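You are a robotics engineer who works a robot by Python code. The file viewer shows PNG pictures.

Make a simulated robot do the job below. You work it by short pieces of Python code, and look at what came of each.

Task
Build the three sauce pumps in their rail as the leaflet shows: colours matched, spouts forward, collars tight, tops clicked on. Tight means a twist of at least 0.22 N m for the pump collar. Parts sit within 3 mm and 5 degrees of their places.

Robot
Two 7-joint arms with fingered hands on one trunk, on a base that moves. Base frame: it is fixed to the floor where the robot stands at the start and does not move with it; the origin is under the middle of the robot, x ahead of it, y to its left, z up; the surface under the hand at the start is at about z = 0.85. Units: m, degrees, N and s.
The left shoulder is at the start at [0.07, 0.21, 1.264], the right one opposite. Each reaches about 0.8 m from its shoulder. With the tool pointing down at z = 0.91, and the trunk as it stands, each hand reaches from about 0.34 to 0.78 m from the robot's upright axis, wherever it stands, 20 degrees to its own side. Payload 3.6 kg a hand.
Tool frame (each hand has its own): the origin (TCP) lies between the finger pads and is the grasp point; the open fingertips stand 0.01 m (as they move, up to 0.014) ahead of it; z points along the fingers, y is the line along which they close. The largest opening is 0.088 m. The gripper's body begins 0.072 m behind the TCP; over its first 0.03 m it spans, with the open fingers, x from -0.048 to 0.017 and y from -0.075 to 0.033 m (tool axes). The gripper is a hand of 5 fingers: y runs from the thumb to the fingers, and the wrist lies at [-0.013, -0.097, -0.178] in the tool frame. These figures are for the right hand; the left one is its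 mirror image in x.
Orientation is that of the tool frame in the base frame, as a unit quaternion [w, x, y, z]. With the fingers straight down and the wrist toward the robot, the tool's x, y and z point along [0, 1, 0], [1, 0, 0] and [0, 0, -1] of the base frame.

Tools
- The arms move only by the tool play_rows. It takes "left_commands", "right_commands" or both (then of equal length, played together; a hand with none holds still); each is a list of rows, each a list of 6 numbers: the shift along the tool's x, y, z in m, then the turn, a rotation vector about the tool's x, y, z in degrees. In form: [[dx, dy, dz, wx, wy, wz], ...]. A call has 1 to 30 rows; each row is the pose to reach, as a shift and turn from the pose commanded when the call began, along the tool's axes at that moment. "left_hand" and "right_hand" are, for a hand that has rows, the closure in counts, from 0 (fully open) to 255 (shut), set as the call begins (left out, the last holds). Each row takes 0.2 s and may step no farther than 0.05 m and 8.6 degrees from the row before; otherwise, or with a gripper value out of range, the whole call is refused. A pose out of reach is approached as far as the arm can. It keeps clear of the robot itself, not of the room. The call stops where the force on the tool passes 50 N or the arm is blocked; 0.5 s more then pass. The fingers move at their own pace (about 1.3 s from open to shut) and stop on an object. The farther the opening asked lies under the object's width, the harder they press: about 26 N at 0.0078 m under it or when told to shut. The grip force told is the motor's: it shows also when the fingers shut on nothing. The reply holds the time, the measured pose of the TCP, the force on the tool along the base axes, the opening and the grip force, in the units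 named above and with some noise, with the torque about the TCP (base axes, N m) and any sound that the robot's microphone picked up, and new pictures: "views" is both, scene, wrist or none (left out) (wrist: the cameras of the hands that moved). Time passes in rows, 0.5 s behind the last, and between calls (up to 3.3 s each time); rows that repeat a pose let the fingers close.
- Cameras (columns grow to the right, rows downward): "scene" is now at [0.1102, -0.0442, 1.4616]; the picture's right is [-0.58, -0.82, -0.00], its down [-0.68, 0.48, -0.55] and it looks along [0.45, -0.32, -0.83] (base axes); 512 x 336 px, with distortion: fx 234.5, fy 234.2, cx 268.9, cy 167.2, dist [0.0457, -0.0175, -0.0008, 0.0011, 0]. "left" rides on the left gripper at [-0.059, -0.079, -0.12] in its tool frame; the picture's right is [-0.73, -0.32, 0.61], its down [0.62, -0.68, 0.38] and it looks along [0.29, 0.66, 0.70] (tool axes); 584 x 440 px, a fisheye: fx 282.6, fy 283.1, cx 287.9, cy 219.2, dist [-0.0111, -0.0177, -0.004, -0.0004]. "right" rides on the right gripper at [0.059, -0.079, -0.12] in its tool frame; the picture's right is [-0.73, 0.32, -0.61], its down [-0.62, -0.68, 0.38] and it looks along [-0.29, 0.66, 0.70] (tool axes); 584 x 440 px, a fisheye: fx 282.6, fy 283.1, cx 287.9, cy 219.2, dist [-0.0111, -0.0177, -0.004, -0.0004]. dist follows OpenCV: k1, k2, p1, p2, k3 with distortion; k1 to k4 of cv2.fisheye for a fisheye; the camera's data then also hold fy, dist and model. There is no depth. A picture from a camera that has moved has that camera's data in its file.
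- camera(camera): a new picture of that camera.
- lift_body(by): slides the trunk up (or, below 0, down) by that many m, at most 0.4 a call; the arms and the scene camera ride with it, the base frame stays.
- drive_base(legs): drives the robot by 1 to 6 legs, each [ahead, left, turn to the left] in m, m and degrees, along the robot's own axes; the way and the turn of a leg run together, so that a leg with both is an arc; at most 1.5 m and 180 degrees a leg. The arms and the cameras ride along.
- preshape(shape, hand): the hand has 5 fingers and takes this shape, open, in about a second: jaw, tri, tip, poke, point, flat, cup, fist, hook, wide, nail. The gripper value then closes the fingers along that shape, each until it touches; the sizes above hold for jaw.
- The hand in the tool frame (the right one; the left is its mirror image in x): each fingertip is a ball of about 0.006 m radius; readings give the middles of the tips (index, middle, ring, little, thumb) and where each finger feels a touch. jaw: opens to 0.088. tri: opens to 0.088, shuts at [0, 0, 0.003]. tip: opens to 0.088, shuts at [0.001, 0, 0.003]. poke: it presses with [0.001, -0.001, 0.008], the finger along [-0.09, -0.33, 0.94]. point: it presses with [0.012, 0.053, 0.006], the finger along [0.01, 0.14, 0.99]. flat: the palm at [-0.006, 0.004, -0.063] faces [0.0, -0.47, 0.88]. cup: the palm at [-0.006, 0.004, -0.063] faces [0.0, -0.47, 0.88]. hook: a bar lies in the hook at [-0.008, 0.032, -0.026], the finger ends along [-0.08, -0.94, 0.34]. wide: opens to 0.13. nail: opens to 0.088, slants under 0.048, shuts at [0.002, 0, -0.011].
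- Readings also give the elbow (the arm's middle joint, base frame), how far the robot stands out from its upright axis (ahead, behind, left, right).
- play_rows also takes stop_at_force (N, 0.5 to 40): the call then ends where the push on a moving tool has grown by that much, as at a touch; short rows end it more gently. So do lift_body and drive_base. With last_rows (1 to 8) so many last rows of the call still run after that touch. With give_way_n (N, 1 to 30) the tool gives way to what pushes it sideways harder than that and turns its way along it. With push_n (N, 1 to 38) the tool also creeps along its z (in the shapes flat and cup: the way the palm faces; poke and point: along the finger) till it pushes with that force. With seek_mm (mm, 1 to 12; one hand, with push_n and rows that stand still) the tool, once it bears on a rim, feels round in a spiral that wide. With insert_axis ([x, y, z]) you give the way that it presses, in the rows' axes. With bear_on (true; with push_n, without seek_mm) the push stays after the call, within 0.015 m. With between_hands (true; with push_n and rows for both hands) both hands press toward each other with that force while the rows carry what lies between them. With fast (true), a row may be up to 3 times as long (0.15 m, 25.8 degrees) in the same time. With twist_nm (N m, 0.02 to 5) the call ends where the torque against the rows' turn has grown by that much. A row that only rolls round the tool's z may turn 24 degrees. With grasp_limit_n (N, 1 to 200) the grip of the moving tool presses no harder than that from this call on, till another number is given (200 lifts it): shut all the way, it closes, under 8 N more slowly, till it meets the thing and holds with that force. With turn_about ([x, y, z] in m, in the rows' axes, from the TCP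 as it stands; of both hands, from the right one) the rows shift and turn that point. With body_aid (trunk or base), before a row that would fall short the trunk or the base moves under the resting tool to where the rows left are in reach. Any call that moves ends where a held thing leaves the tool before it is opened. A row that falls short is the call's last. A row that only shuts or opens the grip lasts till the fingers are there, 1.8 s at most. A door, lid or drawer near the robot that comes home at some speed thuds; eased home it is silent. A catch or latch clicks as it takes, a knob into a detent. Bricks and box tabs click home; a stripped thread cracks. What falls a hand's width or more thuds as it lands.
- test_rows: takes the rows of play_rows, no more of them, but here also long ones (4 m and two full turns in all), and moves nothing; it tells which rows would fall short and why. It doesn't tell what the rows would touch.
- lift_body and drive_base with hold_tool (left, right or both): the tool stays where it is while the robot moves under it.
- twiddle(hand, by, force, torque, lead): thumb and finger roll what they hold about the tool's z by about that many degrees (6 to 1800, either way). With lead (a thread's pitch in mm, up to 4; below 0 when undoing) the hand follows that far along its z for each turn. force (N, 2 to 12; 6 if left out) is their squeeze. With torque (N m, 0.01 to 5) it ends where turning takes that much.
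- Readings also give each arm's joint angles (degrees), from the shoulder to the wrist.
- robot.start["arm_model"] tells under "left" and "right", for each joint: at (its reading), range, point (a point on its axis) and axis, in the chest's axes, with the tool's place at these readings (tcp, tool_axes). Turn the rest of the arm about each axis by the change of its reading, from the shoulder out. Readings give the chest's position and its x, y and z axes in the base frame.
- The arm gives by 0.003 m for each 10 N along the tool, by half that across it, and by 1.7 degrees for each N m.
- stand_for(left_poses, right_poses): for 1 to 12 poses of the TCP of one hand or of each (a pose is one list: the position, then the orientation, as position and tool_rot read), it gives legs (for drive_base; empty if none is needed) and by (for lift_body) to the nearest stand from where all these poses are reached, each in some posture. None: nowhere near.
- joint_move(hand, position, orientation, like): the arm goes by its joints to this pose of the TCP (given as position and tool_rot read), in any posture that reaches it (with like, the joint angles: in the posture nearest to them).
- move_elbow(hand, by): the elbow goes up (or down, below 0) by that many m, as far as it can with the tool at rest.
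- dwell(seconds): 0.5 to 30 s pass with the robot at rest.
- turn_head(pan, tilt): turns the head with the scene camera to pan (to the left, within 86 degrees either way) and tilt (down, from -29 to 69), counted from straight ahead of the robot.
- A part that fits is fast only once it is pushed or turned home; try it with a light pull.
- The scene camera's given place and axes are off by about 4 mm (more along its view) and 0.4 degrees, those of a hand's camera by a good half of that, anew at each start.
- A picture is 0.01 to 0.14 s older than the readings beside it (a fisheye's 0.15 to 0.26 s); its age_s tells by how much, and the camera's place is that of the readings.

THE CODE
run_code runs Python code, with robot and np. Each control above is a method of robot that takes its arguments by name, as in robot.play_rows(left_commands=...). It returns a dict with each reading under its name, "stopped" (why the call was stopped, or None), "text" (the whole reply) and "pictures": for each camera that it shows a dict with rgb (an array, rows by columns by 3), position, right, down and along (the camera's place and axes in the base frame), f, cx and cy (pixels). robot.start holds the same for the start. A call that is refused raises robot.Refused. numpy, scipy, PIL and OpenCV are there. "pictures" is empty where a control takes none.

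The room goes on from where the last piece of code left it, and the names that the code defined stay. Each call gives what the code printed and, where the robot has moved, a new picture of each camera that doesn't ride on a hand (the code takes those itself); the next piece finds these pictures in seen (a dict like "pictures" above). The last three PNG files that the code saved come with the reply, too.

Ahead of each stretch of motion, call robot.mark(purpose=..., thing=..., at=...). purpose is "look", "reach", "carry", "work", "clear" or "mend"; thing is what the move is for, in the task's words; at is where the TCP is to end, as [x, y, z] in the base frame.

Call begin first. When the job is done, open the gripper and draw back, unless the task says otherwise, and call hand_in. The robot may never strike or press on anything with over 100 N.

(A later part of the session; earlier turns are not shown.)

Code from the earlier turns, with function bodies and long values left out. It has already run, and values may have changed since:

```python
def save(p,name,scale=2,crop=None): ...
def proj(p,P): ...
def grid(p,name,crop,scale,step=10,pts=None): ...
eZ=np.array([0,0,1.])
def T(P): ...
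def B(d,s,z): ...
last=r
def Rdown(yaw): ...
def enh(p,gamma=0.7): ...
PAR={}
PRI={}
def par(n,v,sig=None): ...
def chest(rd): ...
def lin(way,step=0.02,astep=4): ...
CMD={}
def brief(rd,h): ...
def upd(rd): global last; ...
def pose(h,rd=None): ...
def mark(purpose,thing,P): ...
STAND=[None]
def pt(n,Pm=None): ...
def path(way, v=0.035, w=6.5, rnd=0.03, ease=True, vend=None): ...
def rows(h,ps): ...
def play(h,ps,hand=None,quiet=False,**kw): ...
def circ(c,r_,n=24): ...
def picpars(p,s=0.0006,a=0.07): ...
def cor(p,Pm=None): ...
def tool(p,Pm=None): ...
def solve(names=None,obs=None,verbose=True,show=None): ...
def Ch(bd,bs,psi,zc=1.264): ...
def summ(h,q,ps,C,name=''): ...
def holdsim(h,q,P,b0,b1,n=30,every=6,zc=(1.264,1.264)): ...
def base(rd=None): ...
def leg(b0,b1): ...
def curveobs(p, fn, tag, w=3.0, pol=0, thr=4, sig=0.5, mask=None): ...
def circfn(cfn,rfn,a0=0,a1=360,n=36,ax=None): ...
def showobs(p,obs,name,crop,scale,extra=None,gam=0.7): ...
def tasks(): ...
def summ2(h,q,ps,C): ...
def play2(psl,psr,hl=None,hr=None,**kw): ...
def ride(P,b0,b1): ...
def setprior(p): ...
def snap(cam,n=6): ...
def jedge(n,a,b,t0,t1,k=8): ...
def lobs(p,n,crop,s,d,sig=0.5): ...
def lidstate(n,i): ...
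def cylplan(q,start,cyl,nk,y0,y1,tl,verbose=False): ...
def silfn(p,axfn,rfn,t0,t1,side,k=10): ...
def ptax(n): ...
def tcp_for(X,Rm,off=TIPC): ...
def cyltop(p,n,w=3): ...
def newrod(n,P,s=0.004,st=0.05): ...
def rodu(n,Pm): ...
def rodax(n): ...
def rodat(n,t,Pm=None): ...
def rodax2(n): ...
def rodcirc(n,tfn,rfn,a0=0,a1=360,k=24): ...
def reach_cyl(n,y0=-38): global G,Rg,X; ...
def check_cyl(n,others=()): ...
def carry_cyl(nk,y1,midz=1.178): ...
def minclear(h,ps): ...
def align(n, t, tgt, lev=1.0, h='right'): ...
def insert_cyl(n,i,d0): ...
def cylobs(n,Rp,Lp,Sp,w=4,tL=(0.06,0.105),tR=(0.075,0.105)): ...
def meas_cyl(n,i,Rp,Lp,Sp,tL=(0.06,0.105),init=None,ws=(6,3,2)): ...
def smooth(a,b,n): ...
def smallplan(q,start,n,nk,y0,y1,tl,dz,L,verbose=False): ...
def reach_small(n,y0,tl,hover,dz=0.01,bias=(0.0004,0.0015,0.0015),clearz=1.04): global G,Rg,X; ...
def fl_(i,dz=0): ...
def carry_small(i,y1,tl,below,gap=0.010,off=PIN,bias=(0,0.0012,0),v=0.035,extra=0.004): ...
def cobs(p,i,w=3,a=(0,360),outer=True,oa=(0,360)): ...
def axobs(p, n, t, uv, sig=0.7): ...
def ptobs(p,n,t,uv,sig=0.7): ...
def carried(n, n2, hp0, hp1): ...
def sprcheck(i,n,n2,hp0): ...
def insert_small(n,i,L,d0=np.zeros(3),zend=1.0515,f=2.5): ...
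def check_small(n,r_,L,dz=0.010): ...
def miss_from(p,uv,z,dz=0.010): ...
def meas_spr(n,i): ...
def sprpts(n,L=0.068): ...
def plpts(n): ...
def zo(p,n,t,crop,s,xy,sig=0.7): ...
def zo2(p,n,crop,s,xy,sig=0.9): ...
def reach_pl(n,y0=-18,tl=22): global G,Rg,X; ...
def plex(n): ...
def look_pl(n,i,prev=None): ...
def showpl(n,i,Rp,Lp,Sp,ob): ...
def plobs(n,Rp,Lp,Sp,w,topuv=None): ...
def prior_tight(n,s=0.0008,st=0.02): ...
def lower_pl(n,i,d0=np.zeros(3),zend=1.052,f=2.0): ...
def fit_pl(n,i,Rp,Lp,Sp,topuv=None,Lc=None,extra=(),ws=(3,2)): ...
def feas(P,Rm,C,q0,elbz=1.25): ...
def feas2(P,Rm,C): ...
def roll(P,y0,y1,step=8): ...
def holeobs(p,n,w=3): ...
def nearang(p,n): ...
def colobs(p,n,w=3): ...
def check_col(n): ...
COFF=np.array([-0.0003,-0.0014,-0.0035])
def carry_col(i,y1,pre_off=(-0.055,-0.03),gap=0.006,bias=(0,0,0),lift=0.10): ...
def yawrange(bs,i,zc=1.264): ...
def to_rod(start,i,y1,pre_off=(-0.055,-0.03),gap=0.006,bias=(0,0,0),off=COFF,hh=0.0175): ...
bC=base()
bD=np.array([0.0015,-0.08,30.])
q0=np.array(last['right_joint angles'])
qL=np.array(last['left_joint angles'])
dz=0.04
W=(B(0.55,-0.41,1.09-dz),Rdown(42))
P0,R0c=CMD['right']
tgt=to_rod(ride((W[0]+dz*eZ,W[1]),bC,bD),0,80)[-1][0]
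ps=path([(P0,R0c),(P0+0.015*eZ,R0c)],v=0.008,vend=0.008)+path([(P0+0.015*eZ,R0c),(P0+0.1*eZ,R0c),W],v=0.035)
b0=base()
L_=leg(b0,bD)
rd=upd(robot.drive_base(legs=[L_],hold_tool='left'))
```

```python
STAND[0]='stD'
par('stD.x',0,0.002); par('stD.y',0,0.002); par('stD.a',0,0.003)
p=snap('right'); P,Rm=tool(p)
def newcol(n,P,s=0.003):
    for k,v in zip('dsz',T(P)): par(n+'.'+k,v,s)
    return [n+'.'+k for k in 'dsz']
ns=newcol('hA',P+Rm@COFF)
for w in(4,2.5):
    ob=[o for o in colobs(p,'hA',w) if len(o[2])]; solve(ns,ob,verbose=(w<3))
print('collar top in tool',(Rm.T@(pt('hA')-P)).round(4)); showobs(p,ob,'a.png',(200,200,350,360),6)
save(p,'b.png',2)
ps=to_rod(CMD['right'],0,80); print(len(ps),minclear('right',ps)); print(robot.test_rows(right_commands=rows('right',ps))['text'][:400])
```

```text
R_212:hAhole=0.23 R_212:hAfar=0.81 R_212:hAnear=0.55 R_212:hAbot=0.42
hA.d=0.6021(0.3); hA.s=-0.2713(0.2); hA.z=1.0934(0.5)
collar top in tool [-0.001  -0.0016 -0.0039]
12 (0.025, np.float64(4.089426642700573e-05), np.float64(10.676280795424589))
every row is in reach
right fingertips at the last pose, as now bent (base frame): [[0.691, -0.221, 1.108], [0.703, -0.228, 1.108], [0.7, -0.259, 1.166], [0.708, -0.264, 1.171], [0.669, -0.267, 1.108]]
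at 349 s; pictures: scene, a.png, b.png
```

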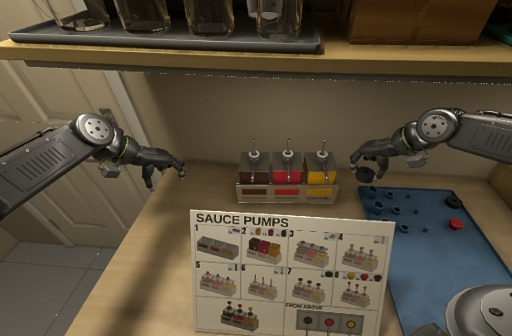

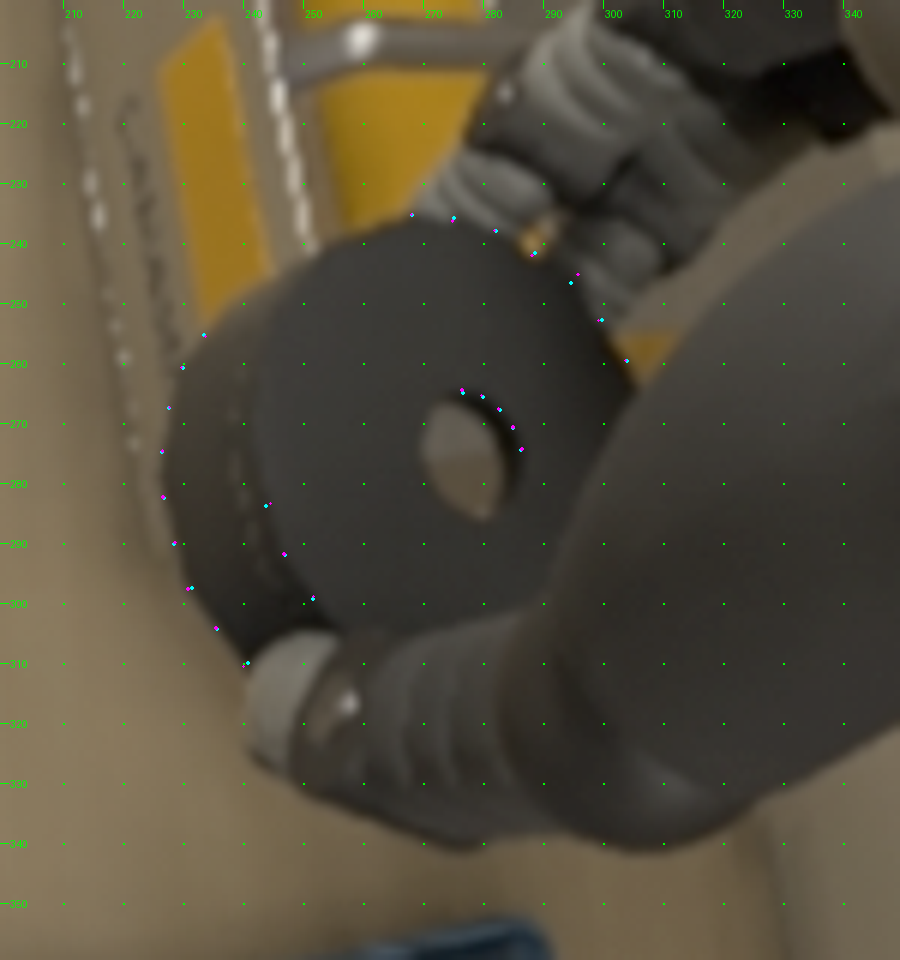

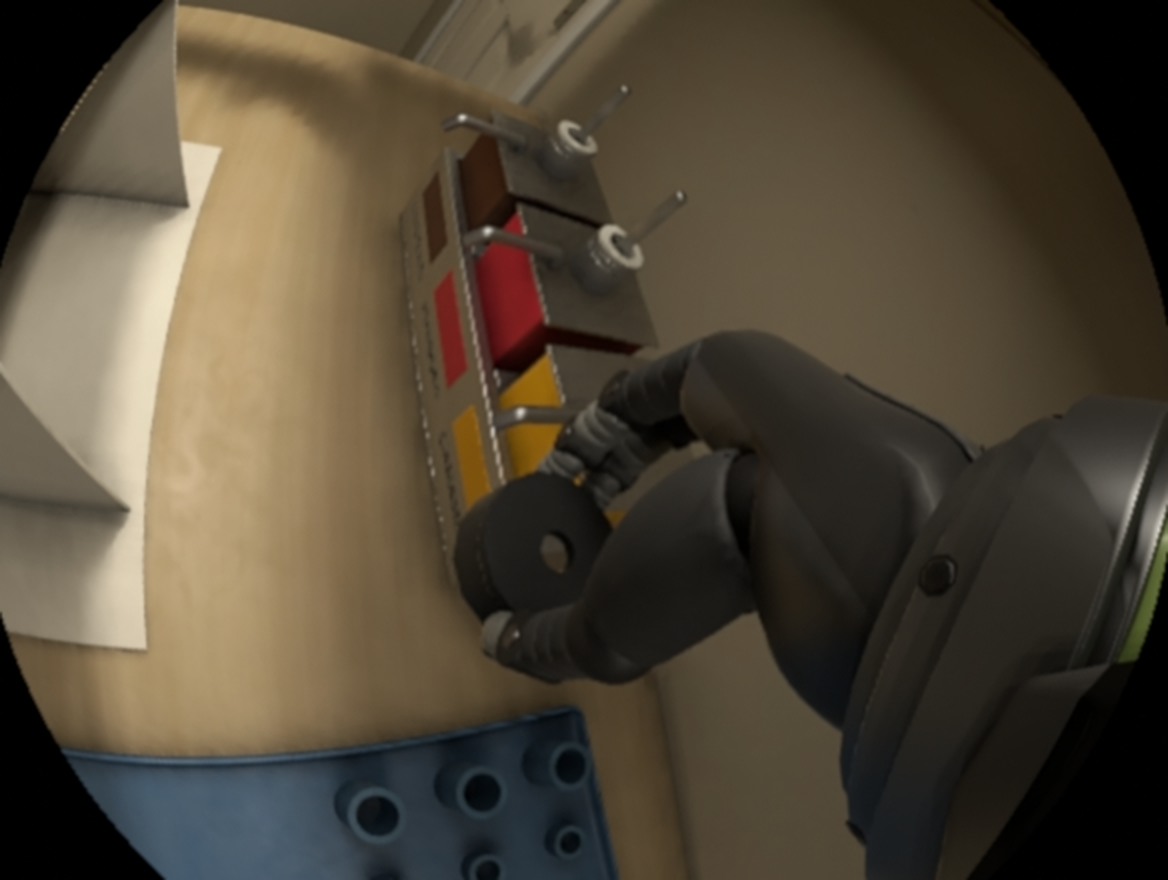

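```python
COFF=np.array([-0.0007,-0.0015,-0.0037])
ps=to_rod(CMD['right'],0,80,off=COFF)
rd=play('right',ps)
pR=snap('right'); pL=snap('left'); pS=snap('scene')
P,Rm=tool(pR); ns=newcol('hA',P+Rm@COFF)
print(T(pt('hA')),T(pt('r0')))
save(pR,'a.png',2); 
c=proj(cor(pL),pt('r0'))[0].astype(int); cropL=(c[0]-60,c[1]-60,c[0]+80,c[1]+70)
cropL=tuple(int(x) for x in cropL)
grid(enh(cor(pL),0.7),'b.png',cropL,7,10,np.vstack([circ(pt('hA'),0.0229),circ(pt('hA')-0.0175*eZ,0.0229),pt('r0')[None],circ(pt('c0'),0.015)]))
c=proj(cor(pS),pt('r0'))[0].astype(int); cropS=tuple(int(x) for x in(c[0]-40,c[1]-35,c[0]+50,c[1]+45))
grid(enh(cor(pS),0.7),'c.png',cropS,10,10,np.vstack([circ(pt('hA'),0.0229),pt('r0')[None]]))
```

```text
t=352.7 stop=None right pos=[0.7258 0.0427 1.1102] y=[0.174 0.985 0.001] z=[ 0.002  0.    -1.   ] F=[ 0.5 -0.5  1.7] M=[-0.01  0.01  0.  ] w=0.0373 ff=13.8
   q [78.3, 32.3, -61.7, 45.0, 92.1, -70.1, -44.1] elbow [ 0.475 -0.219  1.261] chest [-0.0267 -0.0763  1.3051] {'shelf': (0.025, 'wrist'), 'leaf': (0.093, 'upper'), 'wall': (0.096, 'hand')}
    {'right_touch': [[0.0044, 0.02, 0.0031], [-0.0064, 0.0204, 0.0034], None, None, [0.0003, -0.0243, 0.0021]], "right joints allow a turn about the tool's z of": [130.0, -10.0]}
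   meas-cmd [ 0.0019  0.0015 -0.0014] [ 0.01 -0.11  0.01]
[0.7261 0.0414 1.1135] [0.7244 0.0396 1.0918]
at 353 s; pictures: scene, a.png, b.png, c.png
```

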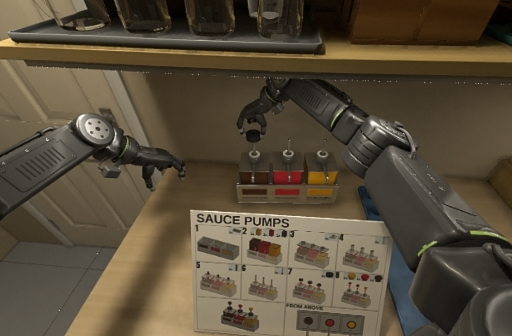

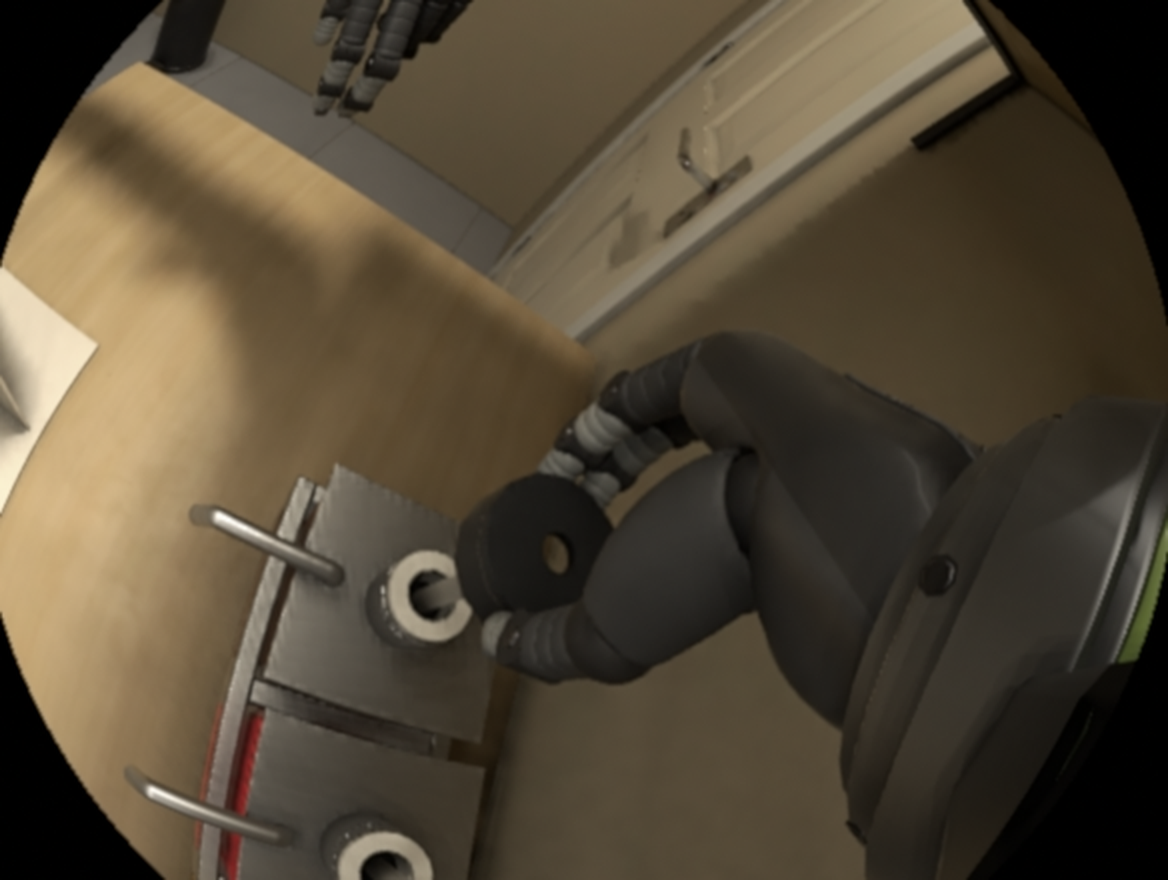

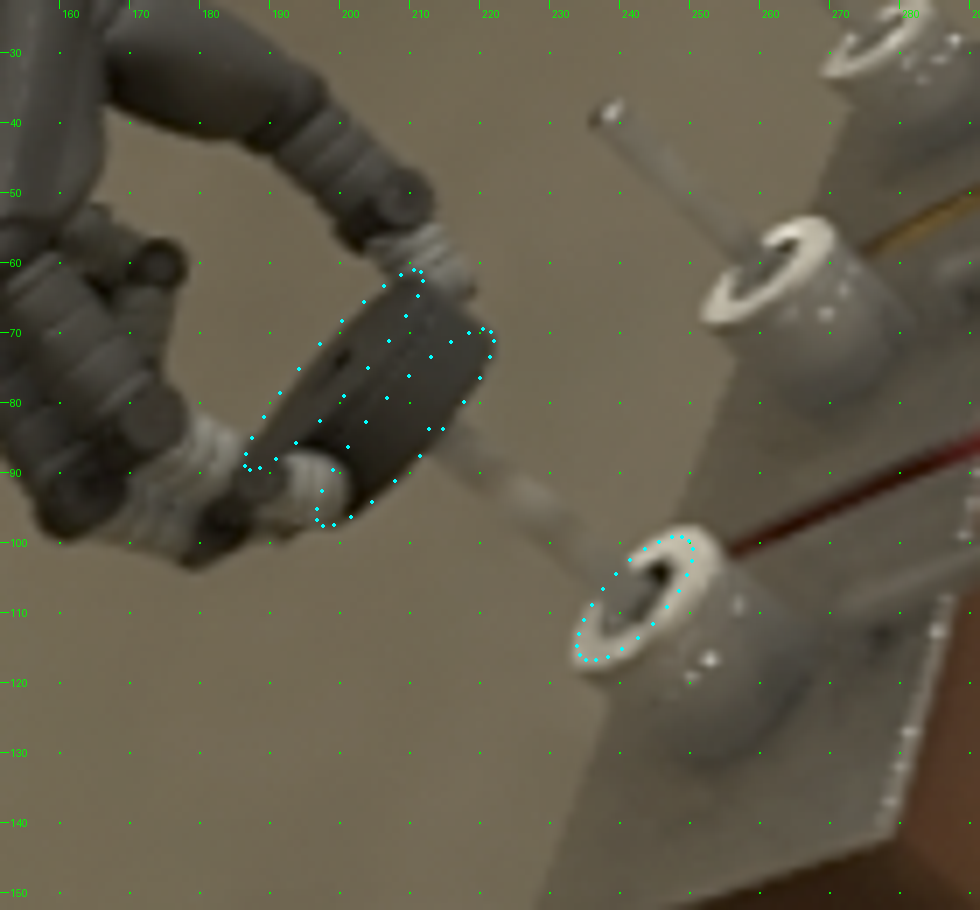

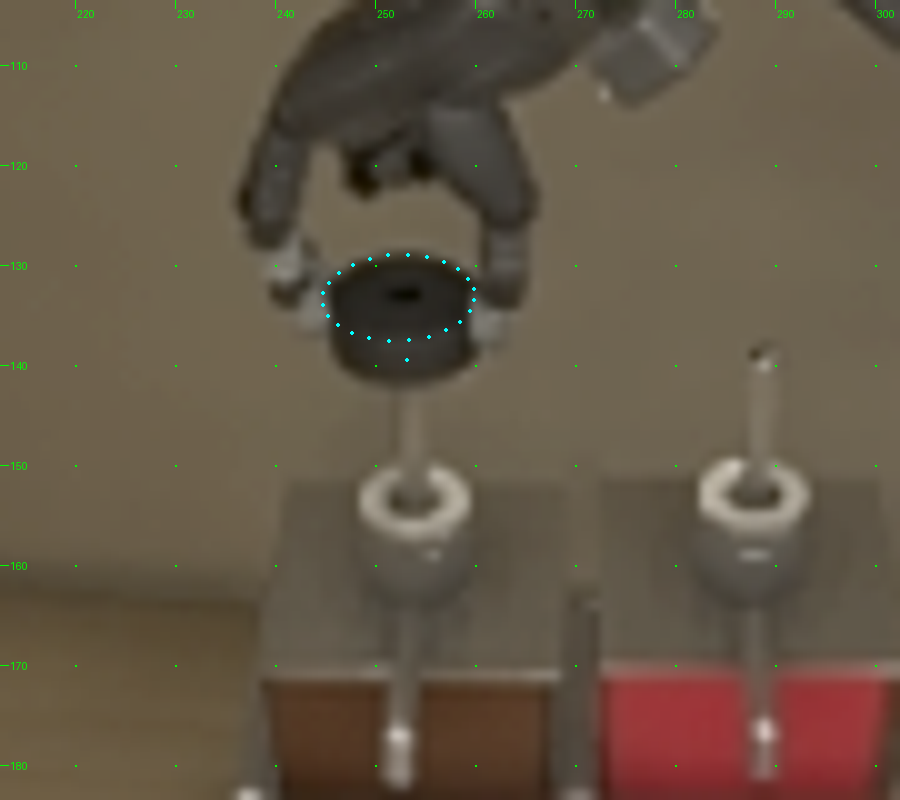

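```python
print({k:round(v,4) for k,v in PAR.items() if k.split('.')[0] in('c0','r0','fl','cyl','col','rod','pl')})
ob=colobs(pR,'hA',3)
try:
    o2=cobs(pR,0,4)
    ob+=o2 if isinstance(o2,list) else [o2]
except Exception as e: print(e)
showobs(pR,[o for o in ob if len(o[2])],'a.png',(170,220,320,350),7,extra=np.vstack([pt('r0')[None],circ(pt('r0')-0.045*eZ,0.0042)]))
```

```text
{'cyl.rf': 0.0173, 'cyl.ri': 0.0099, 'cyl.ro': 0.0126, 'cyl.rl': 0.0124, 'cyl.L': 0.15, 'cyl.rb': 0.0105, 'c0.d': 0.7234, 'c0.s': 0.0398, 'c0.z': 1.0384, 'pl.r': 0.0042, 'pl.rp': 0.0088, 'pl.tp': 0.068, 'pl.L': 0.088, 'col.r': 0.0229, 'col.rh': 0.0055, 'col.h': 0.0172, 'r0.d': 0.7244, 'r0.s': 0.0396, 'r0.z': 1.0918}
at 353 s; pictures: a.png
```

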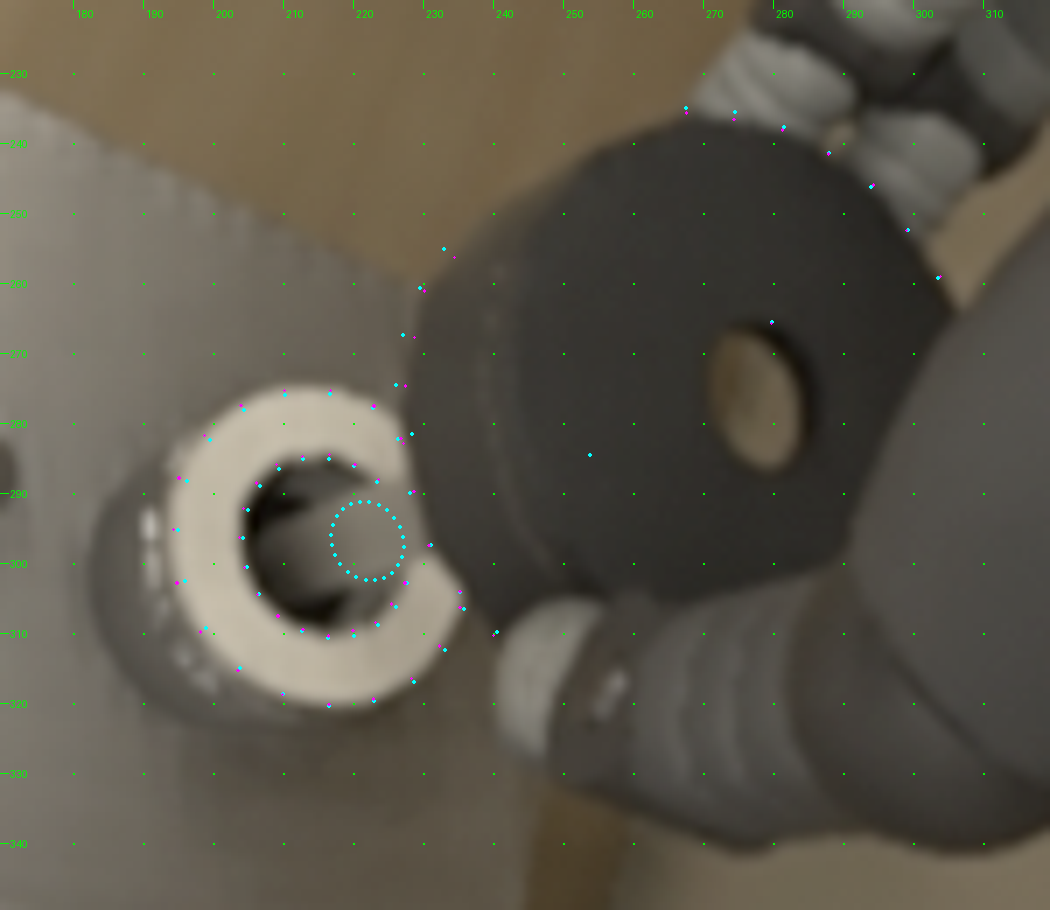

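```python
def colsil(p,n,w=3,far=True,bot=True,sides=True,thr=5):
    a=nearang(p,n); ob=[]
    if far: ob.append(curveobs(p,circfn(lambda Pm:pt(n,Pm),lambda Pm:Pm['col.r'],a+105,a+255,14),n+'far',w=w,pol=-1,thr=thr))
    if bot: ob.append(curveobs(p,circfn(lambda Pm:pt(n,Pm)-Pm['col.h']*eZ,lambda Pm:Pm['col.r'],a-75,a+75,14),n+'bot',w=w,pol=-1,thr=thr))
    if sides:
        for sd in(1,-1): ob.append(curveobs(p,silfn(p,lambda Pm:(pt(n,Pm),-eZ),lambda Pm:Pm['col.r'],0.002,0.015,sd,5),n+'sil%d'%sd,w=w,pol=0,thr=thr))
    return [o for o in ob if len(o[2])]
def hole2(p,n,w=2.5,pol=0,a=(0,360)): return curveobs(p,circfn(lambda Pm:pt(n,Pm),lambda Pm:Pm['col.rh'],*a,n=16),n+'hole',w=w,pol=pol,thr=5,sig=0.4)
for it,w in enumerate((3,2)):
    aR=nearang(pR,'hA')
    ob=colsil(pR,'hA',w,sides=False)+[hole2(pR,'hA',w,-1,(aR-70,aR+70))]+cobs(pR,0,w)+colsil(pL,'hA',w)+cobs(pL,0,w)+cobs(pL,1,w)+colsil(pS,'hA',2)+cobs(pS,0,1.5)+cobs(pS,1,1.5)+cobs(pS,2,1.5)
    ob=[o for o in ob if len(o[2])]
    solve(ns+picpars(pR)+picpars(pL)+picpars(pS)+['stD.x','stD.y','stD.a'],ob,verbose=it>0)
print('hA-r0',T(pt('hA')-pt('r0')).round(4),'hA-c0',T(pt('hA')-pt('c0')).round(4))
P,Rm=tool(pR); print('in tool',(Rm.T@(pt('hA')-P)).round(4),'TCP',T(P))
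showobs(pR,ob,'a.png',(170,220,320,350),7,extra=np.vstack([pt('r0')[None],circ(pt('hA'),0.0055)]))
ax=np.array([pt('c0')+(pt('r0')-pt('c0'))*t for t in np.linspace(0.2,1,6)])
showobs(pL,ob,'b.png',cropL,7,extra=ax); showobs(pS,ob,'c.png',cropS,10,extra=ax)
```

```text
R_213:hAfar=0.35 R_213:hAbot=0.48 R_213:c0in=0.22 R_213:c0out=0.40 L_214:hAfar=0.54 L_214:hAbot=0.18 L_214:hAsil1=0.21 L_214:c0in=0.33 L_214:c0out=0.51 L_214:c1in=0.26 L_214:c1out=0.61 S_215:hAfar=0.19 S_215:hAbot=0.23 S_215:hAsil1=0.74 S_215:hAsil-1=0.30 S_215:c0in=0.40 S_215:c0out=0.29 S_215:c1in=0.38 S_215:c1out=0.23 S_215:c2in=0.22 S_215:c2out=0.25
hA.d=0.7276(0.2); hA.s=0.0413(0.2); hA.z=1.1130(0.2); stD.x=0.0008(0.6); stD.y=-0.0002(1.2); stD.a=-0.0000(1.7)
hA-r0 [0.0032 0.0017 0.0212] hA-c0 [0.0042 0.0015 0.0745]
in tool [-0.0014 -0.0016 -0.0037] TCP [0.7265 0.0431 1.1093]
at 353 s; pictures: a.png, b.png, c.png
```

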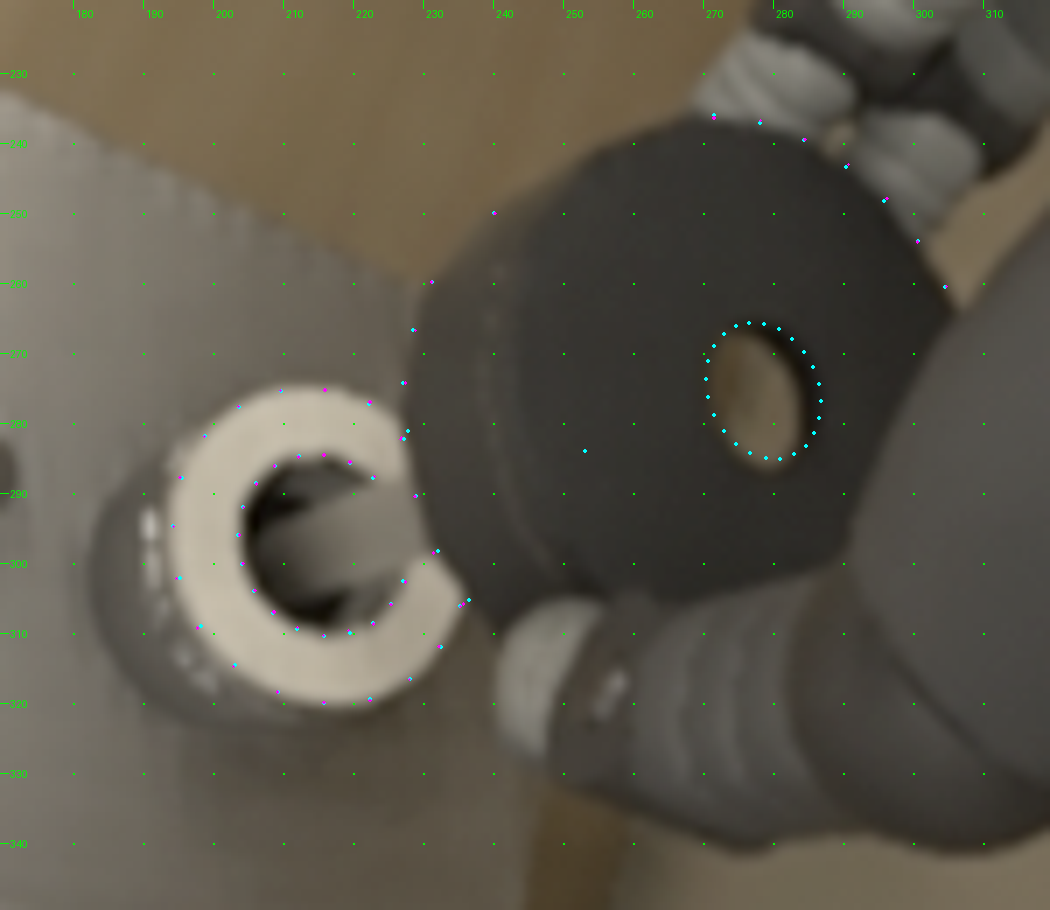

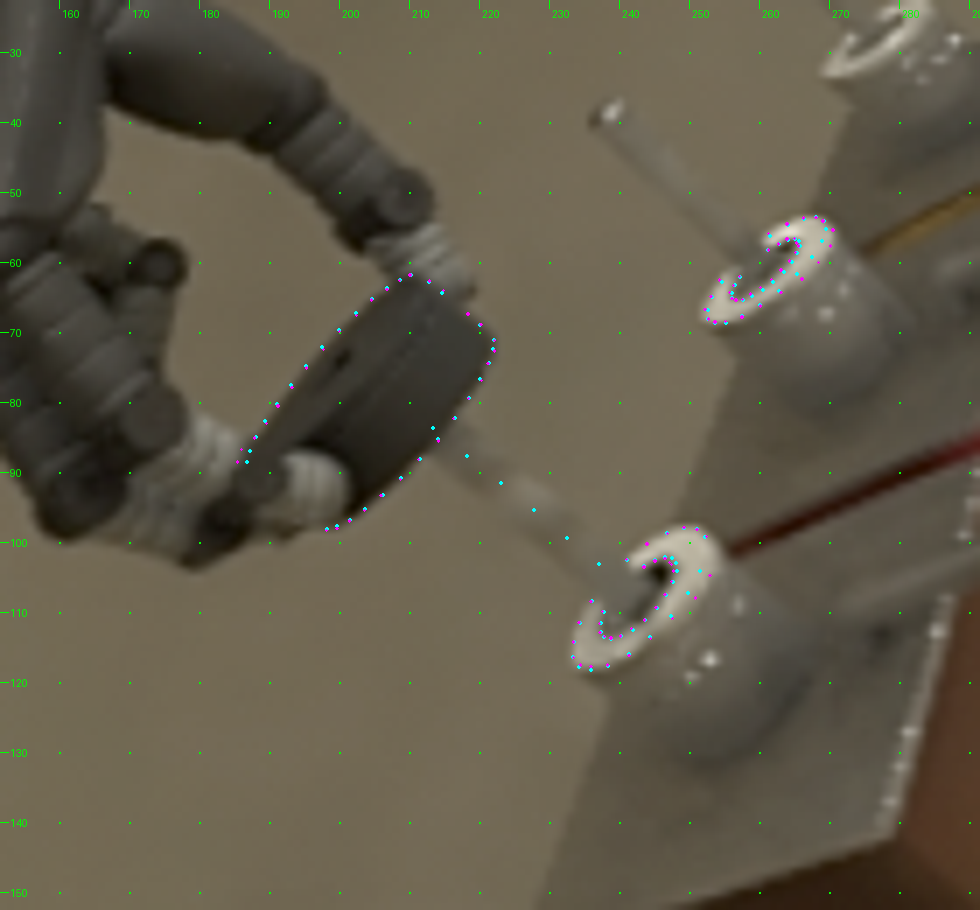

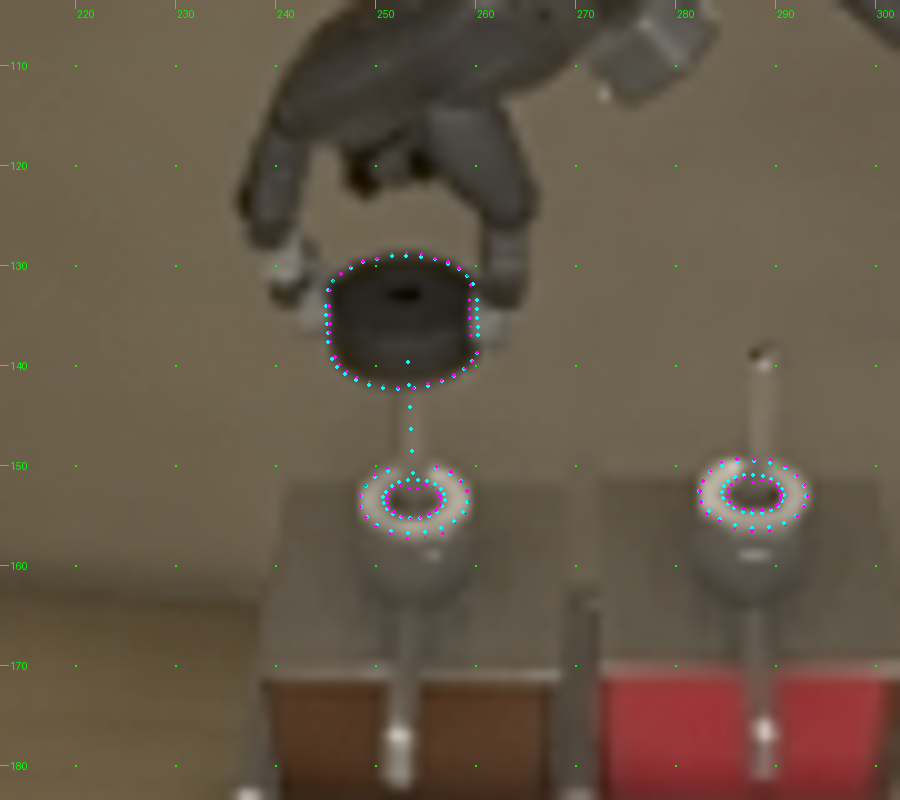

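```python
def meascol(n,i,P0=None,off=None,show=True,left=True,scene=True,fl=True):
    global pR,pL,pS
    pR=snap('right'); pL=snap('left'); pS=snap('scene')
    P,Rm=tool(pR); ns=newcol(n,P+Rm@(COFF if off is None else off) if P0 is None else P0,0.002)
    others=[j for j in range(3) if j not in DONE and j!=i]
    for it,w in enumerate((3,2)):
        ob=colsil(pR,n,w,sides=False)
        if left: ob+=colsil(pL,n,w)+sum([cobs(pL,j,w) for j in ([i] if fl else [])+[j for j in others if j<2]],[])
        if scene: ob+=colsil(pS,n,2)+sum([cobs(pS,j,1.5) for j in ([i] if fl else [])+others],[])
        if fl: ob+=cobs(pR,i,w)
        ob=[o for o in ob if len(o[2])]
        solve(ns+picpars(pR)+picpars(pL)+picpars(pS),ob,verbose=False)
    P,Rm=tool(pR); print(n,T(pt(n)).round(4),'-rod',T(pt(n)-pt('r%d'%i)).round(4),'-flange',T(pt(n)-pt('c%d'%i)).round(4),'in tool',(Rm.T@(pt(n)-P)).round(4),'TCP',T(P))
    if show:
        ax=np.array([pt('c%d'%i)+(pt('r%d'%i)-pt('c%d'%i))*t for t in np.linspace(0.2,1,5)])
        showobs(pR,ob,'a.png',(180,220,330,350),7,extra=np.vstack([circ(pt('r%d'%i),0.0042),circ(pt(n),0.0055)]))
        c=proj(cor(pL),pt(n))[0].astype(int); showobs(pL,ob,'b.png',tuple(int(x) for x in(c[0]-50,max(c[1]-50,0),c[0]+70,c[1]+60)),7,extra=ax)
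    return ob
DONE=[]
COFF=np.array([-0.0014,-0.0016,-0.0037])
e=pt('r0')+0.0055*eZ-pt('hA'); print(T(e))
P,Rm=CMD['right']
rd=play('right',smooth((P,Rm),(P+e,Rm),4),stop_at_force=3)
ob=meascol('hA',0)
```

```text
[-0.0032 -0.0017 -0.0157]
t=354.0 stop=None right pos=[0.7216 0.0414 1.0941] y=[ 0.178  0.984 -0.001] z=[ 0.004 -0.002 -1.   ] F=[ 0.5  0.2 -0.5] M=[-0.03  0.02 -0.01] w=0.0373 ff=14.3
   q [76.1, 33.2, -61.5, 47.0, 91.7, -68.5, -43.6] elbow [ 0.471 -0.221  1.254] chest [-0.0267 -0.0763  1.3051] {'shelf': (0.042, 'wrist'), 'leaf': (0.083, 'upper'), 'wall': (0.1, 'hand')}
    {'right_touch': [[0.0047, 0.0205, 0.0031], [-0.0072, 0.0193, 0.0029], None, None, [-0.0005, -0.0233, 0.0023]], "right joints allow a turn about the tool's z of": [130.0, -10.0]}
   meas-cmd [ 0.0009  0.002  -0.0018] [-0.09 -0.24 -0.24]
hA [0.7239 0.0405 1.0977] -rod [-0.0005  0.0009  0.0059] -flange [0.0004 0.0006 0.0593] in tool [-0.0014 -0.0015 -0.0036] TCP [0.7228 0.0422 1.0941]
at 354 s; pictures: scene, a.png, b.png
```

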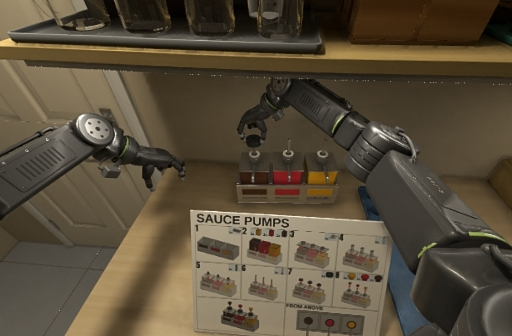

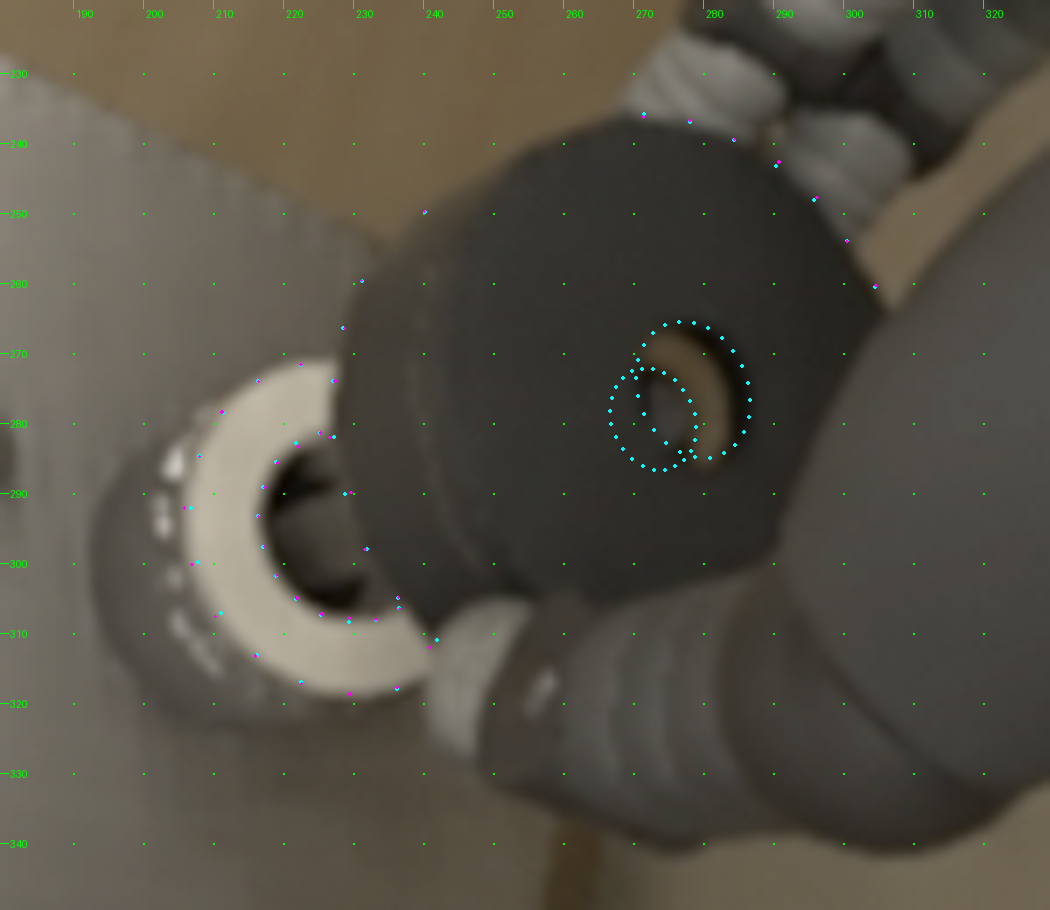

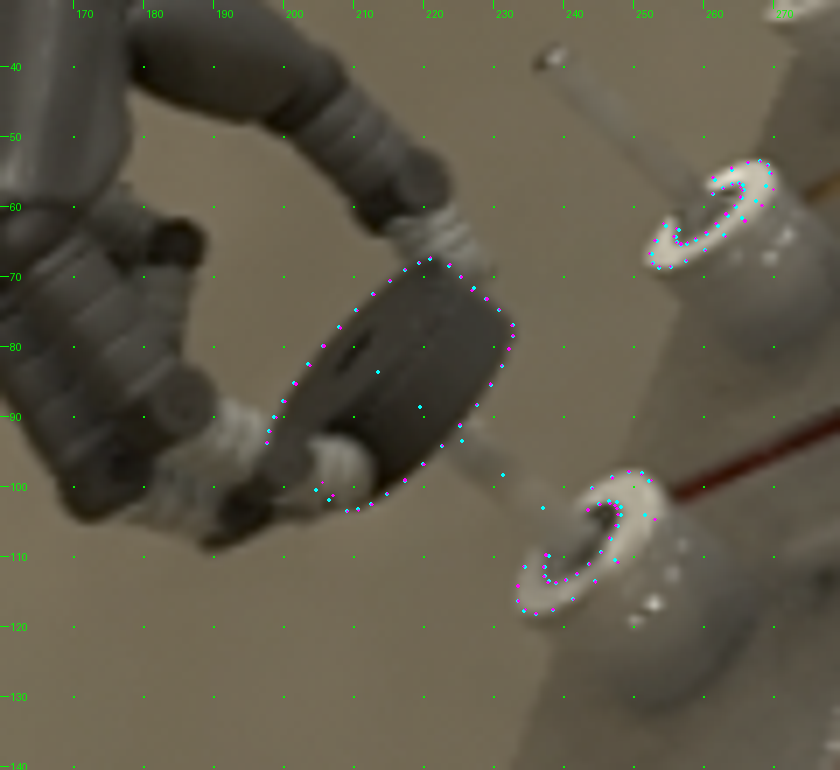

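```python
P,Rm=CMD['right']; e=B(0.0003,-0.0008,0)
ps=[(P+e-0.002*eZ,Rm)]+[(P+e-z*eZ,Rm) for z in(0.004,0.006,0.009,0.013,0.018)]
rd=play('right',ps,stop_at_force=3)
ob=meascol('hA',0,fl=False)
```

```text
t=355.7 stop=None right pos=[0.7219 0.0407 1.0775] y=[ 0.174  0.985 -0.001] z=[ 0.002 -0.002 -1.   ] F=[ 0.5  0.6 -1.2] M=[ 0.01 -0.02 -0.02] w=0.0357 ff=14.5
   q [74.4, 32.6, -61.2, 45.9, 91.6, -67.1, -45.2] elbow [ 0.468 -0.22   1.244] chest [-0.0266 -0.0763  1.3051] {'shelf': (0.06, 'wrist'), 'leaf': (0.075, 'upper'), 'wall': (0.1, 'hand')}
    {'right_touch': [[0.0064, 0.0201, 0.0037], [-0.0059, 0.0202, 0.0031], None, None, [0.0, -0.0234, 0.0018]], "right joints allow a turn about the tool's z of": [130.0, -10.0]}
   meas-cmd [ 0.0009  0.002  -0.0004] [-0.1  -0.13  0.01]
hA [0.724  0.04   1.0797] -rod [-0.0004  0.0004 -0.0121] -flange [0.0006 0.0002 0.0413] in tool [-0.0013 -0.0011 -0.003 ] TCP [0.723  0.0413 1.0767]
at 356 s; pictures: scene, a.png, b.png
```

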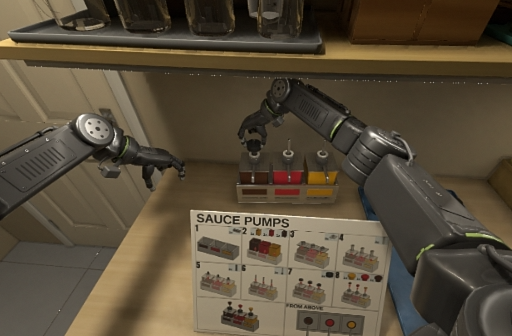

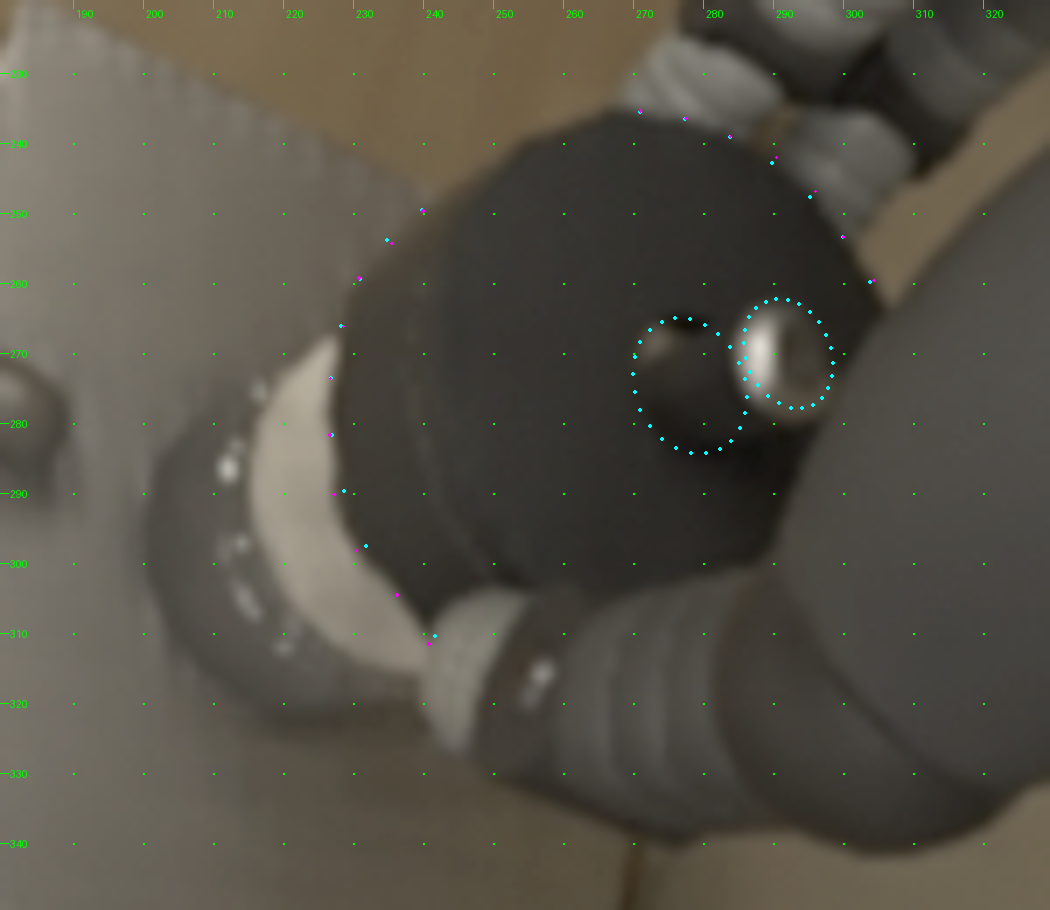

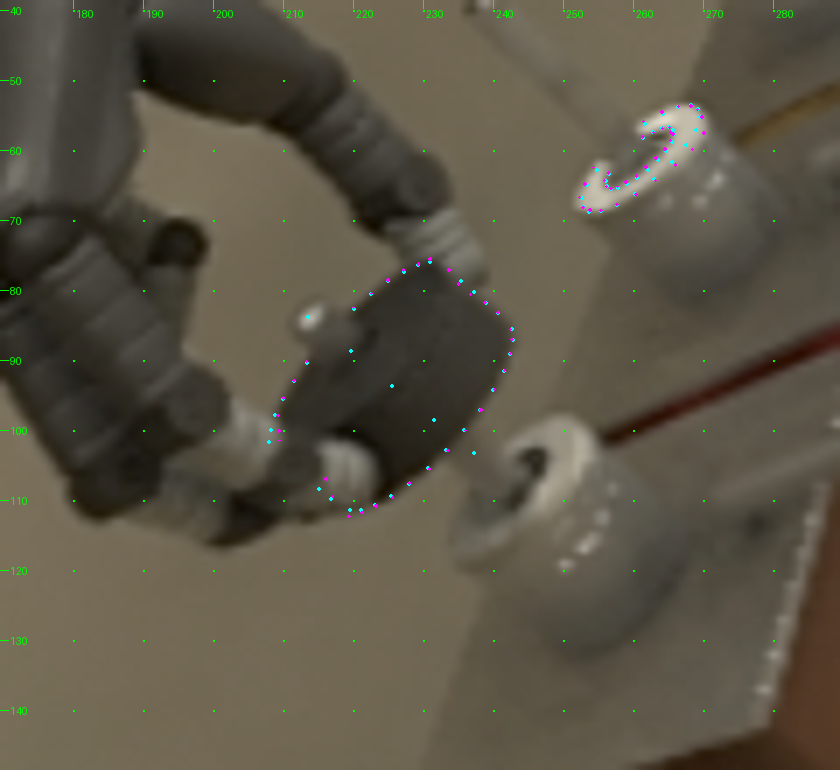

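```python
P,Rm=CMD['right']; e=B(-0.0005,-0.0002,0)
ps=[(P+e-z*eZ,Rm) for z in [0.005,0.01,0.015,0.019]+list(np.arange(0.022,0.0421,0.002))]
rd=play('right',ps,stop_at_force=3)
ob=meascol('hA',0,fl=False); print(rd['text'][:200])
```

```text
t=358.5 stop=stopped in row 11 (right hand): the force on the tool changed by as much as was asked; the commanded pose now lies on the row's line, as far along as the tool got right pos=[0.7213 0.0401 1.0491] y=[0.175 0.984 0.   ] z=[ 0.  0. -1.] F=[0.6 0.1 0.3] M=[ 0.06 -0.02  0.03] w=0.0357 ff=14.2
   q [71.6, 31.8, -60.4, 44.5, 91.4, -64.8, -47.3] elbow [ 0.467 -0.217  1.231] chest [-0.0269 -0.0763  1.3051] {'shelf': (0.077, 'fore'), 'leaf': (0.061, 'upper'), 'wall': (0.1, 'hand')}
    {'right_touch': [[0.0062, 0.0199, 0.0039], [-0.0072, 0.0203, 0.003], None, None, [-0.0009, -0.0236, 0.0016]], "right joints allow a turn about the tool's z of": [130.0, -10.0], 'stopped in row 11 (right hand)': "the force on the tool changed by as much as was asked; the commanded pose now lies on the row's line, as far along as the tool got"}
   meas-cmd [0. 0. 0.] [0. 0. 0.]
hA [0.7239 0.0401 1.0511] -rod [-0.0005  0.0005 -0.0407] -flange [0.0005 0.0003 0.0126] in tool [-0.002  -0.0004 -0.0023] TCP [0.722  0.0408 1.0488]
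t: 358.5
left_position: [0.5988, 0.0114, 1.0737]
left_tool_rot: [0.001, 0.987, 0.158, -0.005]
left_wrist_force: [0.8, -0.8, 0.5]
left_wrist_torque: [-0.02, 0.02, 0.01]
left_width: 0.0606
left_finger_f
at 358 s; pictures: scene, a.png, b.png
```

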